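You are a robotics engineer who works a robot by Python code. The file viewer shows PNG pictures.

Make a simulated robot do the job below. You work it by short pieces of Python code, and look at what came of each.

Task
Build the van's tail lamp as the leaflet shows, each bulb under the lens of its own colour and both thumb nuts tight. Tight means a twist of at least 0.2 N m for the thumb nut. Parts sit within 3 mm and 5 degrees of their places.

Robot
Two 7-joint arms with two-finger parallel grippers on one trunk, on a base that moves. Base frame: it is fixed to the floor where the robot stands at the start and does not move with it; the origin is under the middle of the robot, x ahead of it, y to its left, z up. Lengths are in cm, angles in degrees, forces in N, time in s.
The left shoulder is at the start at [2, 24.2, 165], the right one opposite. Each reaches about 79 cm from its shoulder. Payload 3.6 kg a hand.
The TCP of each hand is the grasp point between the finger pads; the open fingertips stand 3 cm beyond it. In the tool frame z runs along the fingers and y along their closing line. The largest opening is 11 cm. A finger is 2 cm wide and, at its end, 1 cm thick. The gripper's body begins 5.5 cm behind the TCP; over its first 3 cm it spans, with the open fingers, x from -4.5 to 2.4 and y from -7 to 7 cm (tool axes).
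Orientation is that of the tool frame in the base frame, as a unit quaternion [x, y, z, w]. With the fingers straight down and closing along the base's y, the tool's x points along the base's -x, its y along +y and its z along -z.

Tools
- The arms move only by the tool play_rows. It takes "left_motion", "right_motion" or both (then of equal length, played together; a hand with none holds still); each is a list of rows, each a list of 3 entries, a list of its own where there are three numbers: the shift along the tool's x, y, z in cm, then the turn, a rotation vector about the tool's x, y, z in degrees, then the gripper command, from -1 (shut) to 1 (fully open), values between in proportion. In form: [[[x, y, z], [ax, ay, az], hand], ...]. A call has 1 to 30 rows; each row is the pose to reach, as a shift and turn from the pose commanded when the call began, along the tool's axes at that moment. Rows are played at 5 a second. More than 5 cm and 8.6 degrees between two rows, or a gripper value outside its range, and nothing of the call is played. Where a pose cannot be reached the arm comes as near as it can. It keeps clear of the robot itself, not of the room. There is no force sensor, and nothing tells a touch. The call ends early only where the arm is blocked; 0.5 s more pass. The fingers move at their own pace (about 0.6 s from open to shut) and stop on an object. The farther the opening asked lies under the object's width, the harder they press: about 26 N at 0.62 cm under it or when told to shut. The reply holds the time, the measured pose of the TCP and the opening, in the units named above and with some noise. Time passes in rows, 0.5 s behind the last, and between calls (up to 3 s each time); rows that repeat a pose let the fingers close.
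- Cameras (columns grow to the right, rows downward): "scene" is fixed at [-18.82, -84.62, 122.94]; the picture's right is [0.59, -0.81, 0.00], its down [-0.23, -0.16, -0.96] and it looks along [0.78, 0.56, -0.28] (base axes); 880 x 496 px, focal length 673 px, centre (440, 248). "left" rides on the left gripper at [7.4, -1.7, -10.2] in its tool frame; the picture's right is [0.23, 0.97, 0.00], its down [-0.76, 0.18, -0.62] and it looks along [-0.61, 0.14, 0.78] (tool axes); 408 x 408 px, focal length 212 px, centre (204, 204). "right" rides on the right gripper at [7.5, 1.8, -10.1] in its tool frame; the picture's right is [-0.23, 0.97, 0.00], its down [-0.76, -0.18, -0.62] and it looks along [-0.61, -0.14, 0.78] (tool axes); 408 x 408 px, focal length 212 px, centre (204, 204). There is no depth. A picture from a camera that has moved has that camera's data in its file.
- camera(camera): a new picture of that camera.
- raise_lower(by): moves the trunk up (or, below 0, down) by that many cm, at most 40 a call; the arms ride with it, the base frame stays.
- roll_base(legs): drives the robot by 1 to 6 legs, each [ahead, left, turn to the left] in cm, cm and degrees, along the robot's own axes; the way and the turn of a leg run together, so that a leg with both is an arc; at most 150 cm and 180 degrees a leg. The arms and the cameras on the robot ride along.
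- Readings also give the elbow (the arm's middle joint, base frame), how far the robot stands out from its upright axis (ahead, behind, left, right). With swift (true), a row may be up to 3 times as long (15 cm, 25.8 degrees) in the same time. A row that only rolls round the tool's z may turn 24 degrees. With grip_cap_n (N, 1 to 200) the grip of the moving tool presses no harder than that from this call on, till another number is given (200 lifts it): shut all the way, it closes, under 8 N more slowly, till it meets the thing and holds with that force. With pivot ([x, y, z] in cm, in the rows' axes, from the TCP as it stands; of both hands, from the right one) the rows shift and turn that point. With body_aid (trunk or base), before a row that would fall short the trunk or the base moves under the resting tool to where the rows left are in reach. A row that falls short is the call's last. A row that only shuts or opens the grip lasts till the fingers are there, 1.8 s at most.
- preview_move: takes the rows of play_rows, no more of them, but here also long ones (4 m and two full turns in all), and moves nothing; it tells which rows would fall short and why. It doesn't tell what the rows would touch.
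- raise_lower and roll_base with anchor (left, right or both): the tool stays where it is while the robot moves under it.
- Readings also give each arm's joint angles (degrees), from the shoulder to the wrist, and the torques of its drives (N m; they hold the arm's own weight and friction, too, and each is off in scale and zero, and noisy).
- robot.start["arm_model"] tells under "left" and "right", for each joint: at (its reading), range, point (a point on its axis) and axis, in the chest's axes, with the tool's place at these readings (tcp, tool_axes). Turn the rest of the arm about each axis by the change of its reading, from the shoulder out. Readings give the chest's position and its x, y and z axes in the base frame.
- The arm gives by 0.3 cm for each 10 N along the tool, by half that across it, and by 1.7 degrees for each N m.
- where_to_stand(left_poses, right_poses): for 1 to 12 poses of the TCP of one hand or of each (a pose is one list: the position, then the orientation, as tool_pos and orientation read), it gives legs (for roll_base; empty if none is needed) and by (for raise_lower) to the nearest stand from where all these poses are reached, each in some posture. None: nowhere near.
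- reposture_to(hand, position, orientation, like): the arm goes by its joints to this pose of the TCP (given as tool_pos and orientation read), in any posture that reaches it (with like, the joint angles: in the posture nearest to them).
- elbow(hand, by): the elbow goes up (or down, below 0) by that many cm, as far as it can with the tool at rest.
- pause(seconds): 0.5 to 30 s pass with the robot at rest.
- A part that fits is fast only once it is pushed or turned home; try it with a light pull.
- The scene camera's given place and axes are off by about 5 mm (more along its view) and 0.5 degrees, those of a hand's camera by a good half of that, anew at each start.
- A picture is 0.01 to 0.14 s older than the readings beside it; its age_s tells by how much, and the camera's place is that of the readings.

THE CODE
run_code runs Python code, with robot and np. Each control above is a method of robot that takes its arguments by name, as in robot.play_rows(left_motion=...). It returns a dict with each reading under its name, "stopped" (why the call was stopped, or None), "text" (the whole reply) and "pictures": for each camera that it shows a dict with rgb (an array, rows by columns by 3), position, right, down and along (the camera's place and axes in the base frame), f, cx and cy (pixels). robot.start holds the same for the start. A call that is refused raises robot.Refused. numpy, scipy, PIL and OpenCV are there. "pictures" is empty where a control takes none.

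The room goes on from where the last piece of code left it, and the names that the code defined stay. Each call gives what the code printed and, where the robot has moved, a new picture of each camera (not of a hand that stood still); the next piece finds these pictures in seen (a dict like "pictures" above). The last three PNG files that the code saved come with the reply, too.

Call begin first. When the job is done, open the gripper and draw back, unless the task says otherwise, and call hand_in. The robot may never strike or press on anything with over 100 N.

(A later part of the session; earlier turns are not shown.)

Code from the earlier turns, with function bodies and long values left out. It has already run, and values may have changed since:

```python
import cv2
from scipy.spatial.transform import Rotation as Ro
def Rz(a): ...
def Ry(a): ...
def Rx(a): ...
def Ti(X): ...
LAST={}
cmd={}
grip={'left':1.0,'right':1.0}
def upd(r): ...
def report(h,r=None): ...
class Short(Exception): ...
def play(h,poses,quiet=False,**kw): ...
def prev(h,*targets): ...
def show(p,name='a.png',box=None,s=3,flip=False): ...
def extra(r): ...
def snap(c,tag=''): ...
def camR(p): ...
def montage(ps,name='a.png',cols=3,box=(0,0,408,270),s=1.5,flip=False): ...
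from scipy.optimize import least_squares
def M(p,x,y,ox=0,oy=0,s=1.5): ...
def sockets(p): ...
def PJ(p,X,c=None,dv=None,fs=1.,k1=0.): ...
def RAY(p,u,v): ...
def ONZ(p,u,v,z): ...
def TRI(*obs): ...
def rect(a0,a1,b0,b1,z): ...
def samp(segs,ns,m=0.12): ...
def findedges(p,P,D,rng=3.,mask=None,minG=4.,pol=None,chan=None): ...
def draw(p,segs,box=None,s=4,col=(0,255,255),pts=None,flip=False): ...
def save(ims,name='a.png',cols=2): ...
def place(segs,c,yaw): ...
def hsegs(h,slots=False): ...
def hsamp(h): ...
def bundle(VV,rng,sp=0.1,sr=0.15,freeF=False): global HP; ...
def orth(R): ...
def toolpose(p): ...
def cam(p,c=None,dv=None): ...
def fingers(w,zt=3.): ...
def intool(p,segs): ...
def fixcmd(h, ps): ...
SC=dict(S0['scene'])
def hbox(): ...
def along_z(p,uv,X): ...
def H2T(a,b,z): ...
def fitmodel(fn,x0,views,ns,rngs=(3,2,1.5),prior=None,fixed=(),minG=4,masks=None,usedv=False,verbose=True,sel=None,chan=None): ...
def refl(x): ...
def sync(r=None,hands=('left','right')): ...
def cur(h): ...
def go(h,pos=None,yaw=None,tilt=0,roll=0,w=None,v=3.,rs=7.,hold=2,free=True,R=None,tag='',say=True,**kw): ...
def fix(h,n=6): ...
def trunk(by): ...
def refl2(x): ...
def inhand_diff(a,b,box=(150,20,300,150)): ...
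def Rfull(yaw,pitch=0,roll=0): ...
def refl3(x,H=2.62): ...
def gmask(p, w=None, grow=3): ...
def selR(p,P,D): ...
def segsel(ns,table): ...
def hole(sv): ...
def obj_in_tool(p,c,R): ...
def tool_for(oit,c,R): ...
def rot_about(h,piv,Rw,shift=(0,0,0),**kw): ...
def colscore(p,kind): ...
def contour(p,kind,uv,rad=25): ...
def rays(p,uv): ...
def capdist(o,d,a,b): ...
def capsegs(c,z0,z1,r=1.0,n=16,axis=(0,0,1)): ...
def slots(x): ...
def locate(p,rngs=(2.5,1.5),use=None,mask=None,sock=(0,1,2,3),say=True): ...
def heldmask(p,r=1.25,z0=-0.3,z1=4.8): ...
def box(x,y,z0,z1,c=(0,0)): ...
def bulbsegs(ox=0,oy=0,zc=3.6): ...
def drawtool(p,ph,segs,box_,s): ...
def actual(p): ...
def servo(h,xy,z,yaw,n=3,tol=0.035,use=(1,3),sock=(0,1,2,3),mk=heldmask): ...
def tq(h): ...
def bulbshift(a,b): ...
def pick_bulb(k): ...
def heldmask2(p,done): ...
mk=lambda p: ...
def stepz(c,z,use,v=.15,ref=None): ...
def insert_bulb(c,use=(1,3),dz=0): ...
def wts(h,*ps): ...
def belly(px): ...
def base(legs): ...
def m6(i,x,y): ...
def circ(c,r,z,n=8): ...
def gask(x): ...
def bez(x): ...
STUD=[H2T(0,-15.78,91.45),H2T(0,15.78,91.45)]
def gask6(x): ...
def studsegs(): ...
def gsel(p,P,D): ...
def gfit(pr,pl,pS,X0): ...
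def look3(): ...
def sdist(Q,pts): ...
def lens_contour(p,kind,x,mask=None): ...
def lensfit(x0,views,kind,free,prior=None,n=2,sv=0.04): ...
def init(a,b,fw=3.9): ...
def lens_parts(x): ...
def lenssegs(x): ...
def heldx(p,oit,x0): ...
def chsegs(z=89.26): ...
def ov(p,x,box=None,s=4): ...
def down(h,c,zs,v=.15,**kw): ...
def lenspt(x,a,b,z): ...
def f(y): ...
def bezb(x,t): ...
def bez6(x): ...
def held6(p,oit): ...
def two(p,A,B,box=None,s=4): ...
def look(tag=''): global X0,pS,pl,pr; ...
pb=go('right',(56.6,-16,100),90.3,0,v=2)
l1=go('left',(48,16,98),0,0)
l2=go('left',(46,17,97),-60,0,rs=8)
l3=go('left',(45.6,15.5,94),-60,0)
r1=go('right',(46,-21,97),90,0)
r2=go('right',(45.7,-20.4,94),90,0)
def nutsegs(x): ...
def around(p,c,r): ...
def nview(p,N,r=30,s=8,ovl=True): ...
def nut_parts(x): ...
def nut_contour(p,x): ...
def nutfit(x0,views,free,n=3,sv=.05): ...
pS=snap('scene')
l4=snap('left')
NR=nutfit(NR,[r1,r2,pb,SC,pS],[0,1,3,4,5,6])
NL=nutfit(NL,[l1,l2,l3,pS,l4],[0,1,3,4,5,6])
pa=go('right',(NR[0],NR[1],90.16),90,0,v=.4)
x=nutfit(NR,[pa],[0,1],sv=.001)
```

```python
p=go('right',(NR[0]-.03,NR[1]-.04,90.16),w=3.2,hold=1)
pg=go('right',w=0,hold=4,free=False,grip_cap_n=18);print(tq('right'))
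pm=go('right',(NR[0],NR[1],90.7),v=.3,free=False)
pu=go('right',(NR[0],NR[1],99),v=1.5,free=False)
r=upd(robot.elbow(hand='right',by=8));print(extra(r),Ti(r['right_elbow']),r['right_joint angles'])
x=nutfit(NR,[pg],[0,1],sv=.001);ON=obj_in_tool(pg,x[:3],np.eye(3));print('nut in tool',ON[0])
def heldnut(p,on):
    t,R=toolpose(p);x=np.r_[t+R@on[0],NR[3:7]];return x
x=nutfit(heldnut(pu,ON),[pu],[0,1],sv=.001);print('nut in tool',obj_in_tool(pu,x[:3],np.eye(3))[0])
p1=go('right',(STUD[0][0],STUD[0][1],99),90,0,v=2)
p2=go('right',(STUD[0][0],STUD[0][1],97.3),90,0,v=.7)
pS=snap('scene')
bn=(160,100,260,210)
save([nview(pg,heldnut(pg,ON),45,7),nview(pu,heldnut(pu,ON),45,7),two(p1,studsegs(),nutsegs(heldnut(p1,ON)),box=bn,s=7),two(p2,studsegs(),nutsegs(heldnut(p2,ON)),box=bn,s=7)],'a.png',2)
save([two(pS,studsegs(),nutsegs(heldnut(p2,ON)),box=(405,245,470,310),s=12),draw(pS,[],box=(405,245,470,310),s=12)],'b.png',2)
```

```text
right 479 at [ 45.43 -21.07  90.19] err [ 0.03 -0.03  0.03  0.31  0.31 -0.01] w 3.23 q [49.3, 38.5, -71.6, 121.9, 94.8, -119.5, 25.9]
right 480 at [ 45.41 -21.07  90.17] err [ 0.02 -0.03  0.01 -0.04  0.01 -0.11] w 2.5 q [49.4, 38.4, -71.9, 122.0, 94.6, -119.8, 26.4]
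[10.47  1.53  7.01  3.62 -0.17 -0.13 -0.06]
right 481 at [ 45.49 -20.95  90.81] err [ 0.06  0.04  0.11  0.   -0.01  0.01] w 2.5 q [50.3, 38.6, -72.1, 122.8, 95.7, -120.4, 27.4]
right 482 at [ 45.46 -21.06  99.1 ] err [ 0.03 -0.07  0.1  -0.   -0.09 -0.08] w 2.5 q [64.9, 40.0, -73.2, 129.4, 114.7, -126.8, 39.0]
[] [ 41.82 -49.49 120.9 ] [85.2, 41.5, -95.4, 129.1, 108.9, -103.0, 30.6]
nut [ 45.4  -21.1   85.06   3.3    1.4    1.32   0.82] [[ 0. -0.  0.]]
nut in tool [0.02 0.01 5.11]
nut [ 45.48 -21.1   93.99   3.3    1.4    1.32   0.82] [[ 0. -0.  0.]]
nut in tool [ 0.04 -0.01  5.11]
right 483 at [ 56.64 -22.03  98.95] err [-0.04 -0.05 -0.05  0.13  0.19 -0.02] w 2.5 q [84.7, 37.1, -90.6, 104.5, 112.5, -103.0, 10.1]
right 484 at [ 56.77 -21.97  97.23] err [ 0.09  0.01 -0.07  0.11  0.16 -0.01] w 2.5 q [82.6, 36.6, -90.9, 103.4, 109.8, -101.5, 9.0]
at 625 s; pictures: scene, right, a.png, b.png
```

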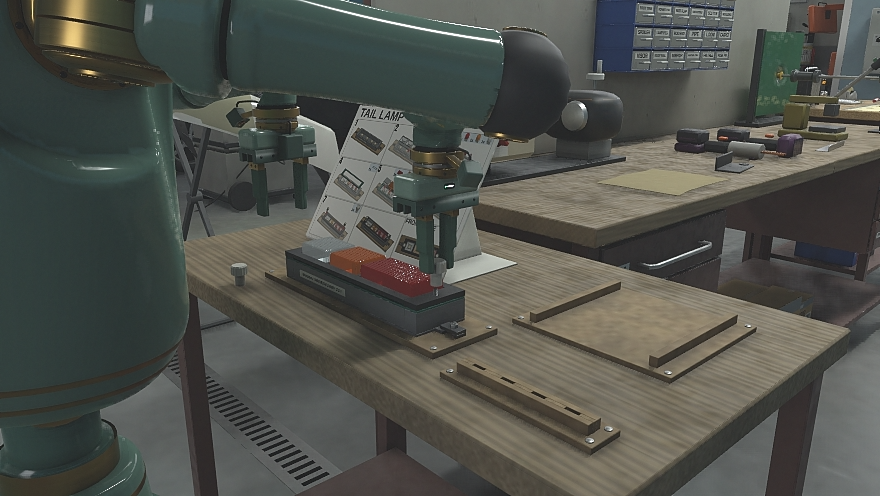

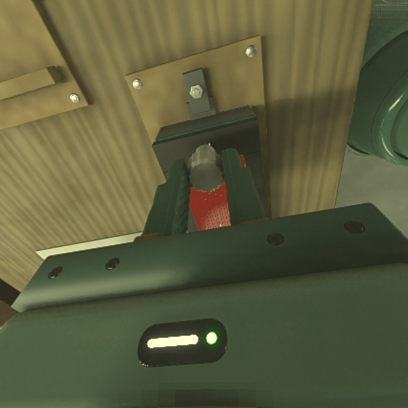

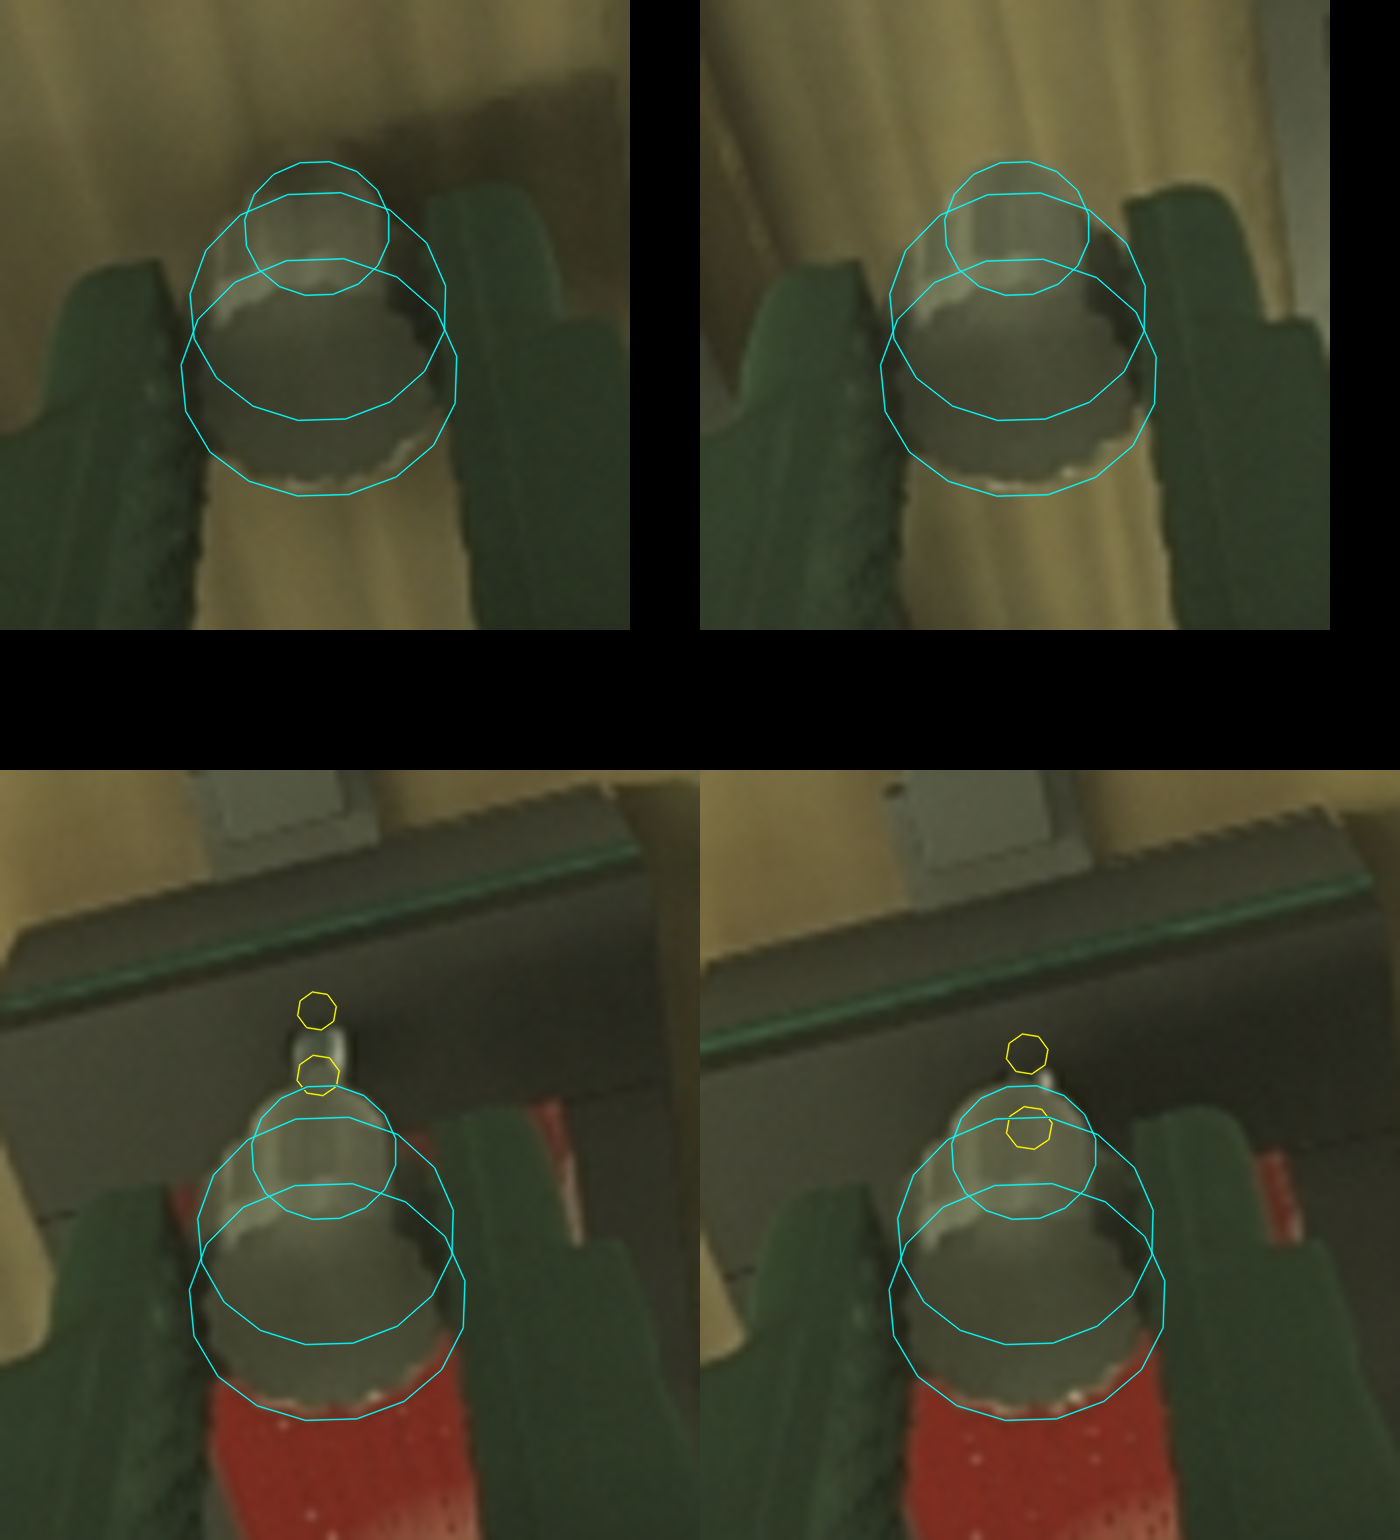

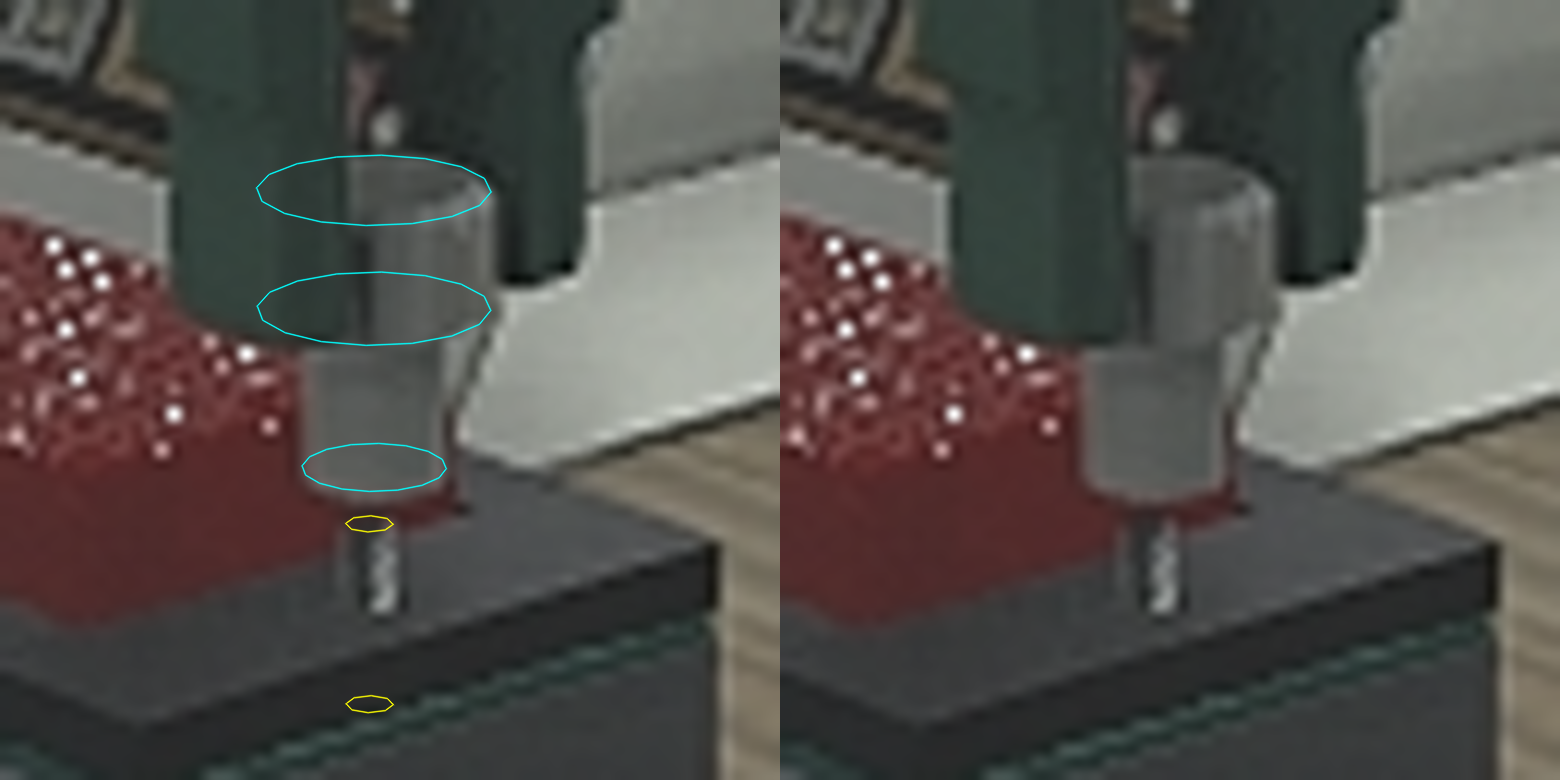

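```python
fix('right',2)
SR=np.array(STUD[0][:2])+[0,0.03]
go('right',(SR[0],SR[1],96.95),90,0,v=.2)
o=down('right',SR,[96.75,96.6,96.45,96.3,96.15,96.0,95.85,95.7,95.55],v=.15)
p2=o[-1];pS=snap('scene')
save([two(pS,studsegs(),nutsegs(heldnut(p2,ON)),box=(405,245,470,310),s=12),draw(pS,[],box=(405,245,470,310),s=12),two(p2,studsegs(),nutsegs(heldnut(p2,ON)),box=bn,s=7),draw(p2,[],box=bn,s=7)],'b.png',2)
```

```text
fix right [ 0.03 -0.02 -0.06  0.12  0.17 -0.01]
right 486 at [ 56.62 -22.04  96.99] err [-0.06 -0.09  0.04  0.07  0.25 -0.06] w 2.5 q [82.2, 36.6, -90.9, 103.3, 109.4, -101.2, 8.9]
96.75 487 [ 56.72 -21.96  96.8 ] err [ 0.04 -0.01  0.05  0.11  0.15 -0.01] 2.5 [14.93  0.06  9.49  1.53 -0.05 -0.04 -0.04]
96.60 488 [ 56.63 -21.85  96.65] err [-0.05  0.1   0.05  0.08  0.15 -0.04] 2.5 [14.61 -0.21  9.59  1.26 -0.09 -0.01 -0.02]
96.45 489 [ 56.64 -21.85  96.64] err [-0.04  0.1   0.19  0.06  0.23 -0.04] 2.5 [14.29 -0.22  8.47  0.94 -0.16 -0.01  0.01]
96.30 490 [ 56.63 -21.86  96.62] err [-0.05  0.08  0.32  0.02  0.24 -0.03] 2.5 [13.18 -0.28  8.19  0.94 -0.32  0.11 -0.08]
contact
at 629 s; pictures: scene, right, b.png
```

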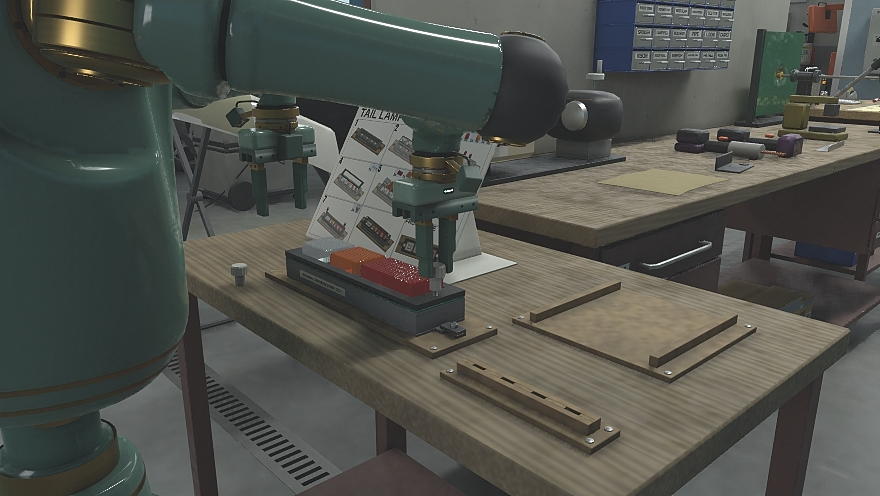

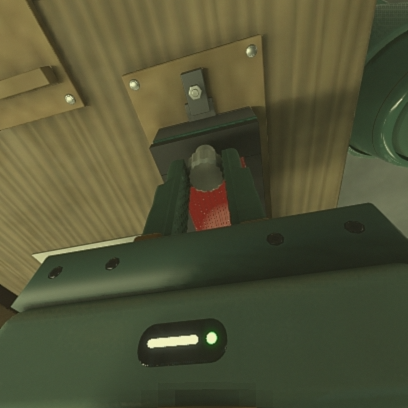

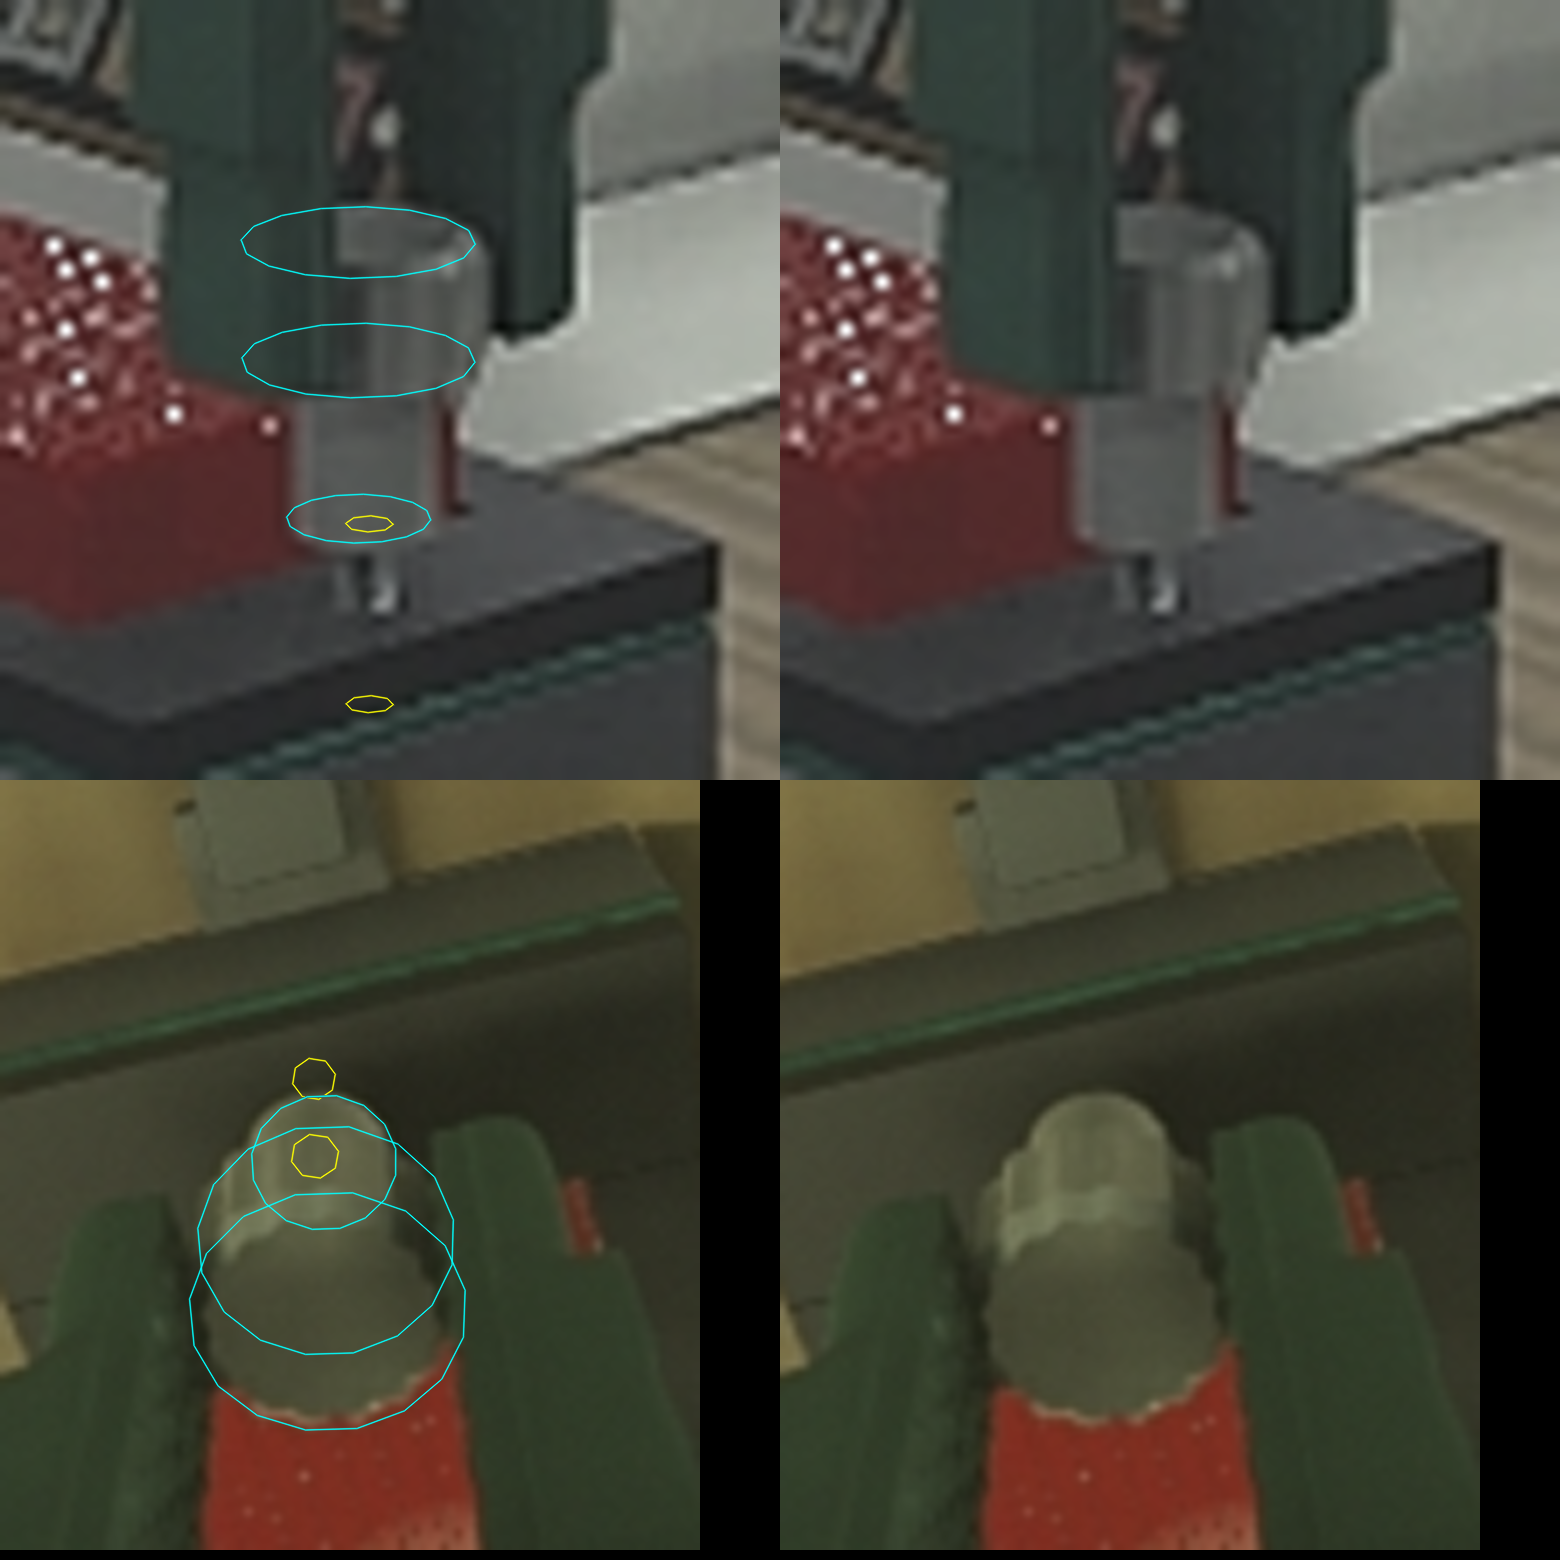

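```python
def spin(h,deg,step=15.,hold=1,say=True,pic=True,**kw):
    # + = clockwise seen from above
    n=int(np.ceil(abs(deg)/step-1e-6));p0,Ra=cmd[h]
    ps=[(p0,Ra@Rz(deg*k/n),grip[h]) for k in range(1,n+1)];ps+=[ps[-1]]*hold
    play(h,ps,quiet=True,**kw)
    p=snap(h);t,Rt=toolpose(p);pc,Rc=cur(h)
    p['err']=e=np.r_[t-pc,Ro.from_matrix(Rt@Rc.T).as_rotvec(degrees=True)];p['tq']=tq(h)
    if say: print(p['i'],'j7 %.1f'%p['q'][6],t,'err',e,'w',p['w'],'tq',tq(h))
    return p
go('right',(SR[0],SR[1],96.47),v=.2,free=False)
for k in range(4): p=spin('right',-40,step=10)
pS=snap('scene');p2=p
save([two(pS,studsegs(),nutsegs(heldnut(p2,ON)),box=(405,245,470,310),s=12),draw(pS,[],box=(405,245,470,310),s=12),two(p2,studsegs(),nutsegs(heldnut(p2,ON)),box=bn,s=7),draw(p2,[],box=bn,s=7)],'b.png',2)
```

```text
right 492 at [ 56.7  -21.92  96.51] err [ 0.02  0.03  0.04 -0.02  0.31 -0.12] w 2.5 q [81.7, 36.3, -91.0, 102.8, 108.8, -100.9, 8.6]
493 j7 -30.0 [ 56.69 -21.81  96.55] err [ 0.01  0.13  0.08 -0.09  0.11 -0.06] w 2.5 tq [14.35 -0.59 10.11  1.56 -0.09  0.02 -0.1 ]
494 j7 -69.1 [ 56.72 -21.94  96.57] err [ 0.04  0.01  0.1  -0.13  0.06  0.05] w 2.5 tq [14.66 -0.51  9.54  2.48 -0.03  0.03  0.  ]
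495 j7 -108.1 [ 56.68 -22.09  96.47] err [ 0.   -0.14 -0.   -0.19  0.16  0.02] w 2.5 tq [13.91  1.04  9.44  2.2  -0.12 -0.14 -0.06]
496 j7 -147.5 [ 56.64 -21.99  96.46] err [-0.04 -0.05 -0.01  0.19 -0.13  0.28] w 2.5 tq [15.3   1.57  8.72  1.92 -0.09 -0.43 -0.07]
at 635 s; pictures: scene, right, b.png
```

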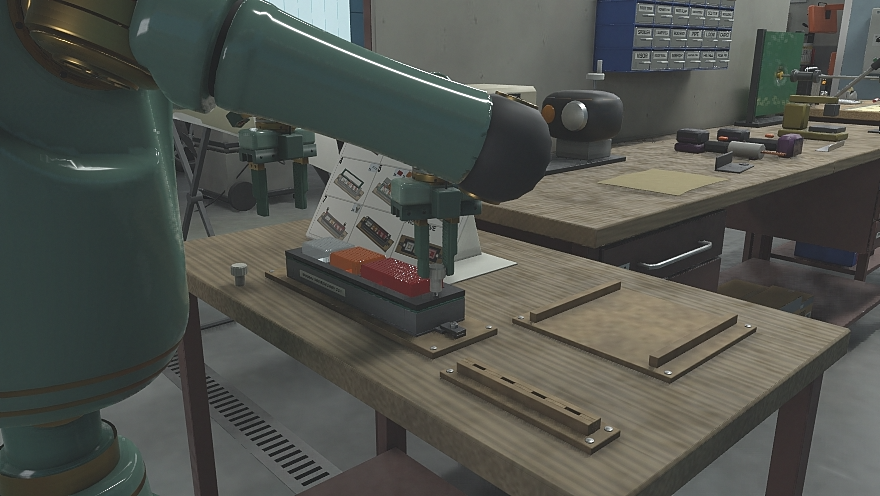

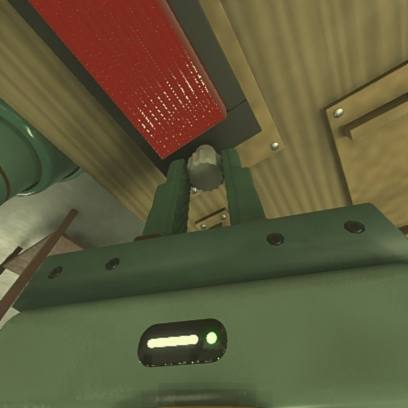

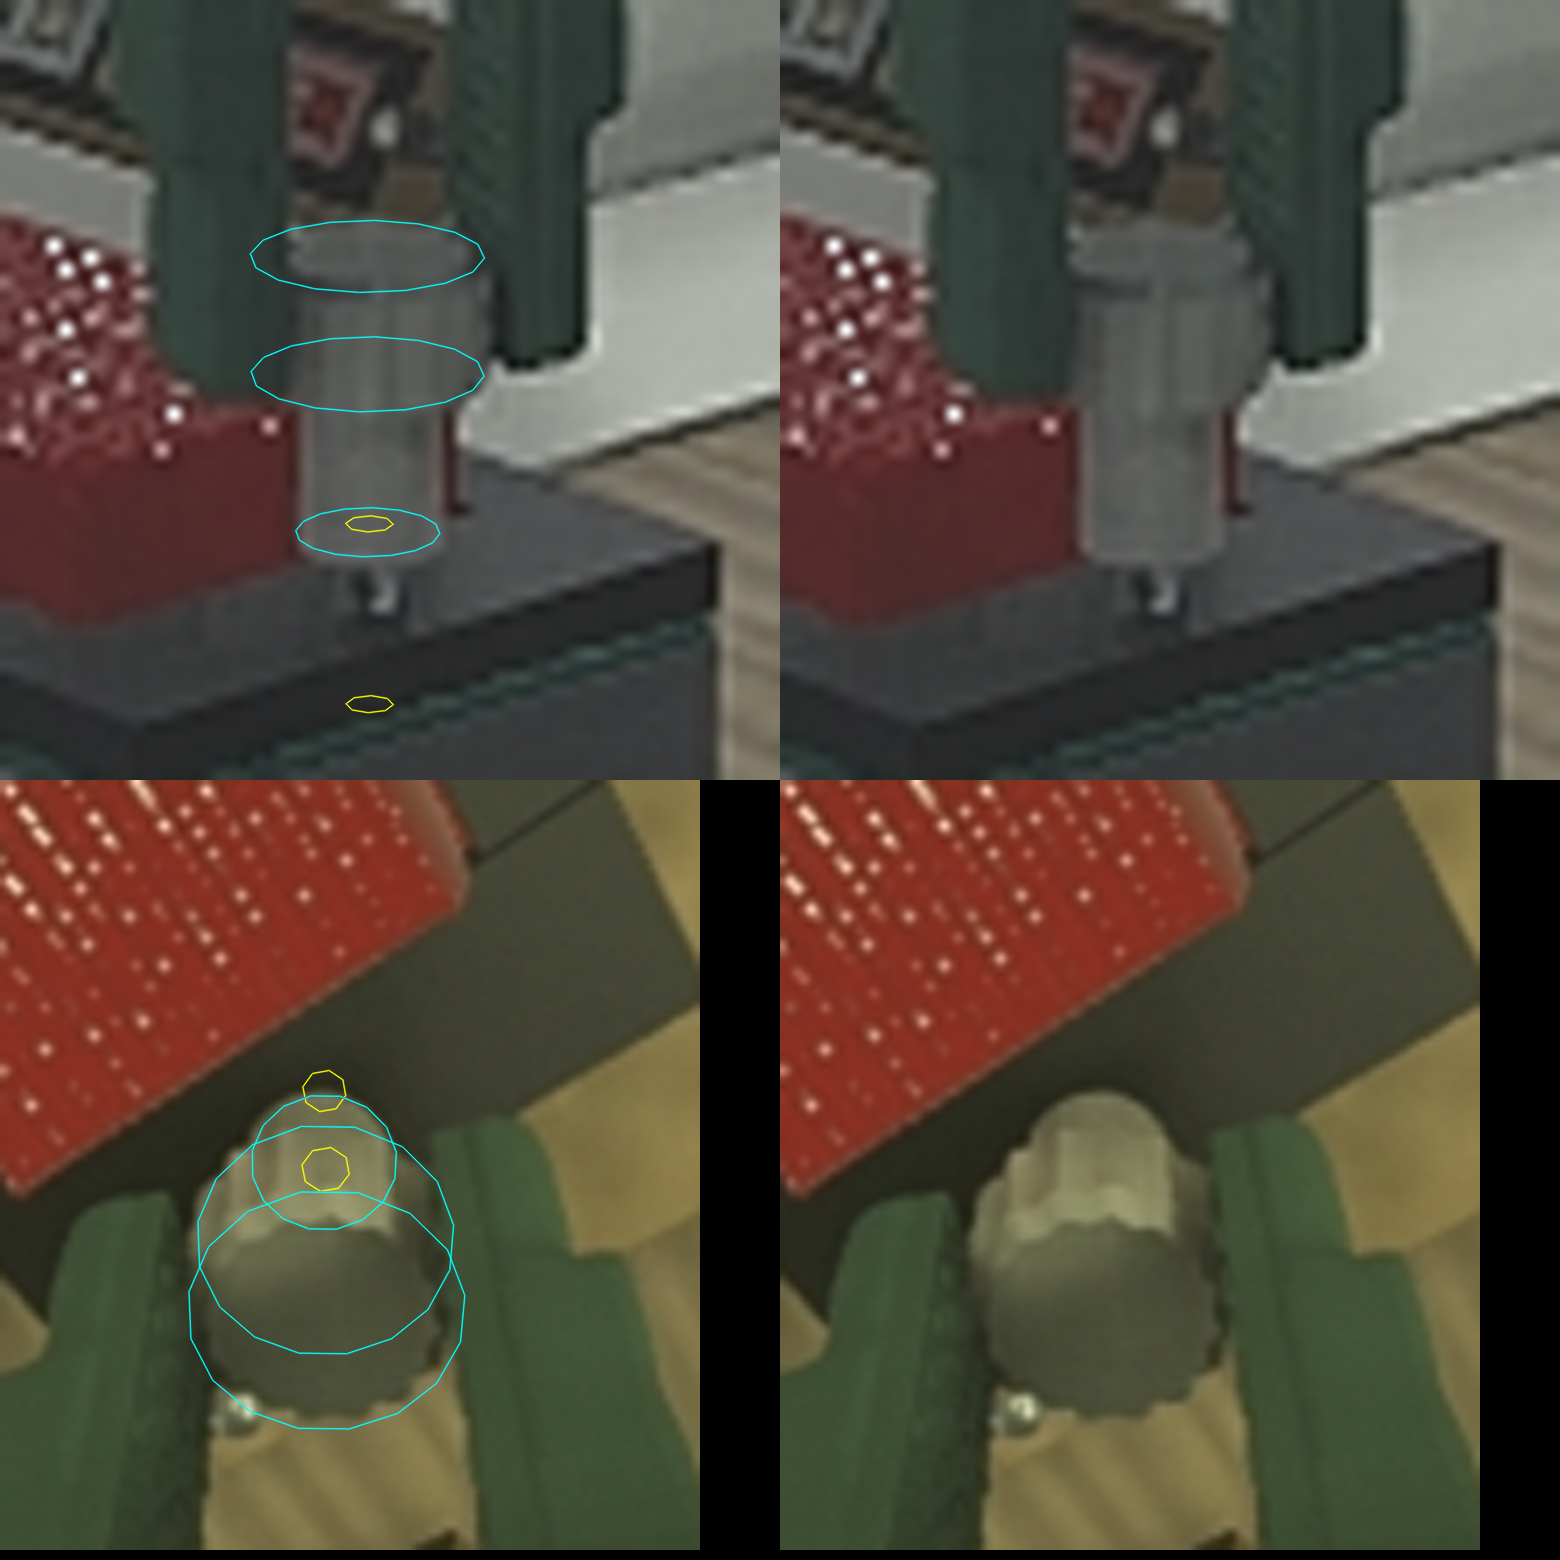

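```python
o=down('right',SR,[96.35,96.2,96.05,95.9,95.75,95.6],v=.15)
p2=o[-1];pS=snap('scene')
def nutlook(p2,pS,on): save([two(pS,studsegs(),nutsegs(heldnut(p2,on)),box=(405,245,470,310),s=12),draw(pS,[],box=(405,245,470,310),s=12),two(p2,studsegs(),nutsegs(heldnut(p2,on)),box=bn,s=7),draw(p2,[],box=bn,s=7)],'b.png',2)
nutlook(p2,pS,ON)
```

```text
96.35 498 [ 56.55 -22.02  96.54] err [-0.13 -0.07  0.19 -0.01 -0.14  0.27] 2.5 [14.06  1.71  8.2   2.21 -0.14 -0.3  -0.07]
96.20 499 [ 56.61 -22.01  96.24] err [-0.06 -0.07  0.04  0.07 -0.19  0.27] 2.5 [13.83  1.23  8.72  2.24 -0.09 -0.38 -0.03]
96.05 500 [ 56.63 -21.9   96.12] err [-0.05  0.05  0.07  0.07 -0.05  0.29] 2.5 [14.87  1.04  8.49  1.82 -0.3  -0.42  0.01]
95.90 501 [ 56.62 -21.9   96.11] err [-0.05  0.04  0.21  0.07 -0.1   0.29] 2.5 [13.36  1.85  7.61  1.71 -0.22 -0.29 -0.03]
95.75 502 [ 56.63 -21.91  96.11] err [-0.05  0.04  0.36  0.1  -0.07  0.3 ] 2.5 [11.57  2.67  6.32  0.56 -0.53 -0.42 -0.06]
contact
at 639 s; pictures: scene, right, b.png
```

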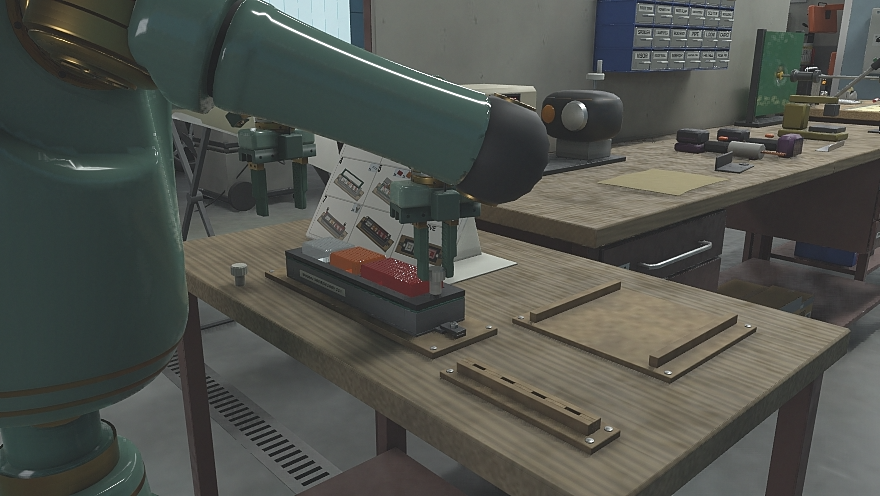

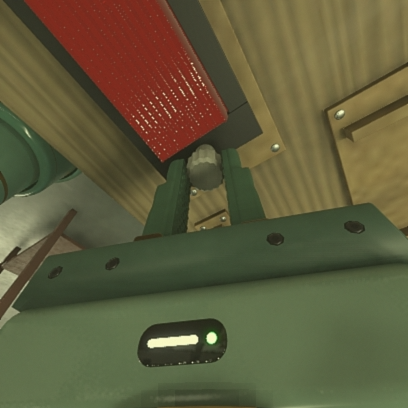

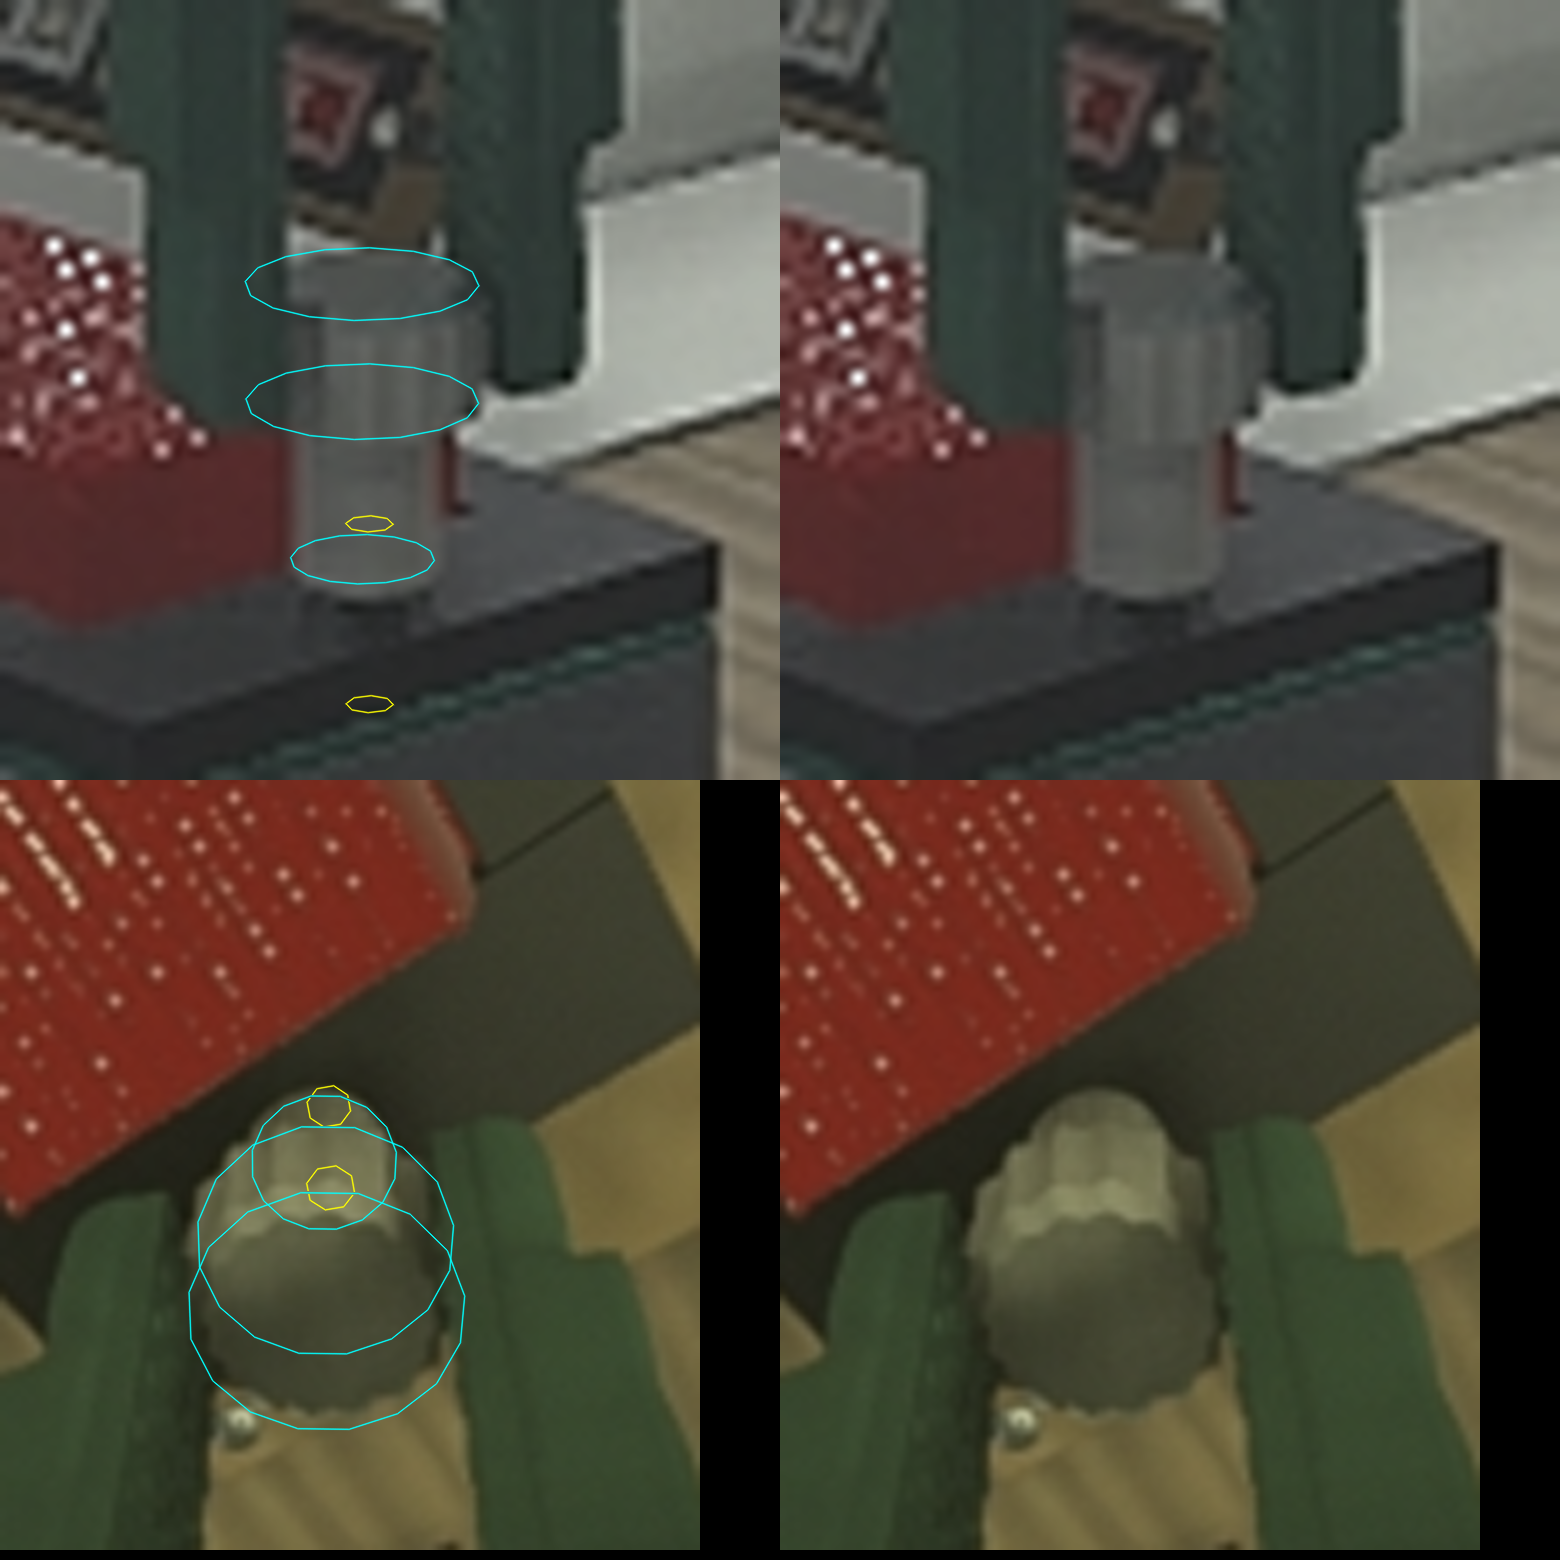

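```python
go('right',(SR[0],SR[1],95.93),v=.2,free=False)
def spinp(h,deg,px=0.,dz=0.,step=8.,hold=1,say=True,**kw):
    n=int(np.ceil(abs(deg)/step-1e-6));p0,Ra=cmd[h];pv=np.array([px,0,0.])
    ps=[(p0+Ra@pv-Ra@Rz(deg*k/n)@pv+[0,0,dz*k/n],Ra@Rz(deg*k/n),grip[h]) for k in range(1,n+1)];ps+=[ps[-1]]*hold
    play(h,ps,quiet=True,**kw)
    p=snap(h);t,Rt=toolpose(p);pc,Rc=cur(h)
    p['err']=e=np.r_[t-pc,Ro.from_matrix(Rt@Rc.T).as_rotvec(degrees=True)];p['tq']=tq(h)
    if say: print(p['i'],'j7 %.1f'%p['q'][6],t,'err',e,'w',p['w'],'tq',tq(h))
    return p
L=[]
for k in range(7):
    p=spinp('right',40,px=.04);L.append(p)
    if abs(p['tq'][6]+.04)>.15: break
pS=snap('scene');nutlook(p,pS,ON)
```

```text
right 504 at [ 56.63 -21.91  96.11] err [-0.05  0.04  0.18  0.11 -0.05  0.3 ] w 2.5 q [69.2, 35.2, -75.5, 103.0, 107.0, -114.6, -147.8]
505 j7 -108.9 [ 56.68 -21.97  96.16] err [ 0.02 -0.04  0.23  0.03 -0.17  0.25] w 2.5 tq [13.98  2.41  7.5   1.54 -0.25 -0.34 -0.01]
506 j7 -69.7 [ 56.61 -21.92  96.09] err [-0.04 -0.02  0.16 -0.1  -0.21  0.2 ] w 2.5 tq [12.96  1.08  7.24  1.39  0.15 -0.1  -0.01]
507 j7 -30.4 [ 56.59 -21.98  96.16] err [-0.08 -0.11  0.23 -0.32 -0.07  0.02] w 2.5 tq [13.51  0.67  7.6   1.43 -0.06  0.06 -0.02]
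508 j7 8.7 [ 56.68 -21.89  96.13] err [-0.02 -0.02  0.2  -0.29  0.2   0.02] w 2.5 tq [14.93  0.1   8.99  0.03 -0.8  -0.05 -0.02]
509 j7 47.7 [ 56.62 -21.94  96.15] err [-0.1  -0.06  0.22 -0.2   0.22  0.12] w 2.48 tq [13.84  0.51  9.39 -0.27 -0.47  0.08 -0.09]
510 j7 86.2 [ 56.6  -21.91  96.09] err [-0.13 -0.01  0.16 -0.16  0.35  0.43] w 2.48 tq [15.21  0.2   8.63 -1.12 -0.88 -0.18 -0.05]
511 j7 125.2 [ 56.68 -21.98  96.02] err [-0.05 -0.05  0.09 -0.07  0.14  0.4 ] w 2.48 tq [15.49  1.21  8.21 -0.93 -0.67 -0.33  0.01]
at 649 s; pictures: scene, right, b.png
```

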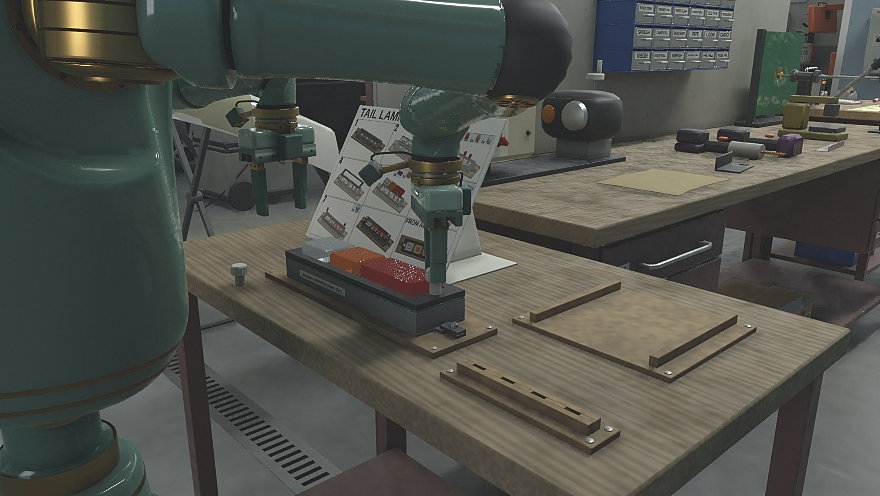

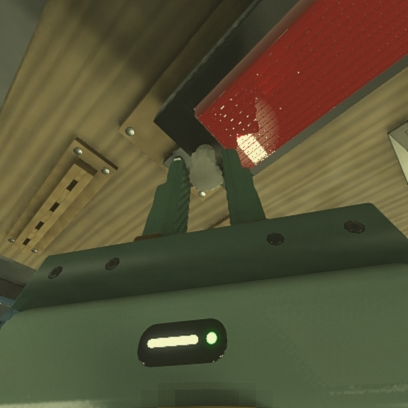

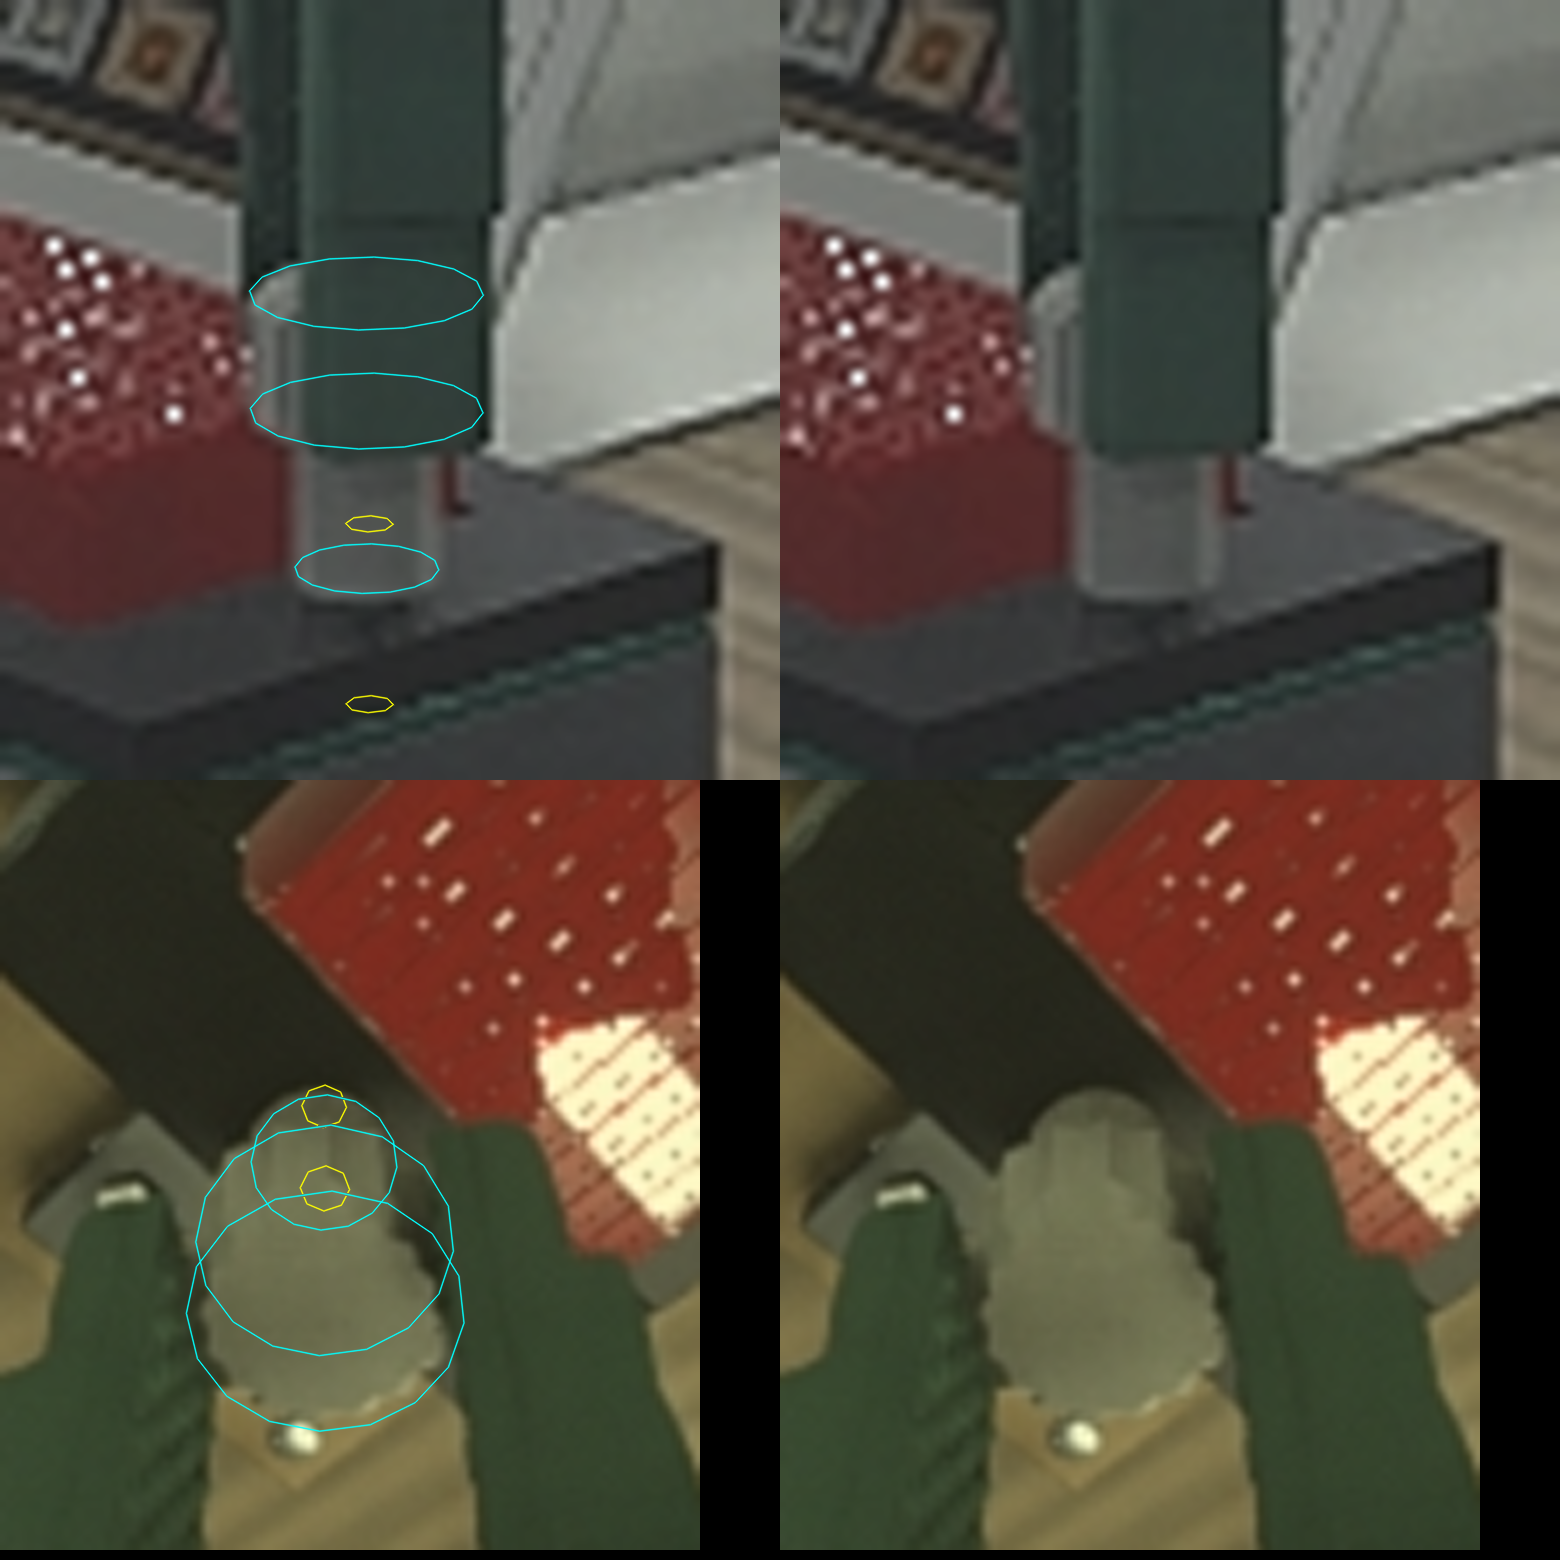

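```python
p=spinp('right',32,px=.04)
c=cur('right')[0].copy();print(c)
for z in(96.05,96.2,96.3):
    p=go('right',(c[0],c[1],z),v=.15,free=False,say=False);print(z,toolpose(p)[0],p['err'],tq('right'))
pS=snap('scene');nutlook(p,pS,ON)
p=go('right',(c[0],c[1],96.03),v=.15,free=False)
```

```text
513 j7 156.1 [ 56.64 -21.98  96.04] err [-0.07 -0.03  0.11  0.05  0.3   0.39] w 2.48 tq [16.23  0.44  9.   -1.51 -0.58 -0.26 -0.02]
[ 56.71 -21.94  95.93]
96.05 [ 56.64 -21.98  96.04] [-0.07 -0.04 -0.01  0.08  0.31  0.33] [16.26  1.33 10.31 -1.29 -0.57 -0.41  0.  ]
96.2 [ 56.64 -21.98  96.04] [-0.07 -0.04 -0.16  0.12  0.31  0.31] [17.12  1.26 10.8  -1.61 -0.55 -0.46 -0.09]
96.3 [ 56.65 -21.99  96.05] [-0.06 -0.04 -0.25  0.14  0.34  0.3 ] [18.64  1.36 11.44 -1.21 -0.58 -0.51 -0.08]
right 518 at [ 56.65 -21.99  96.04] err [-0.06 -0.04  0.01  0.14  0.34  0.3 ] w 2.48 q [93.1, 34.8, -106.5, 102.9, 109.8, -86.8, 156.1]
at 653 s; pictures: scene, right, b.png
```

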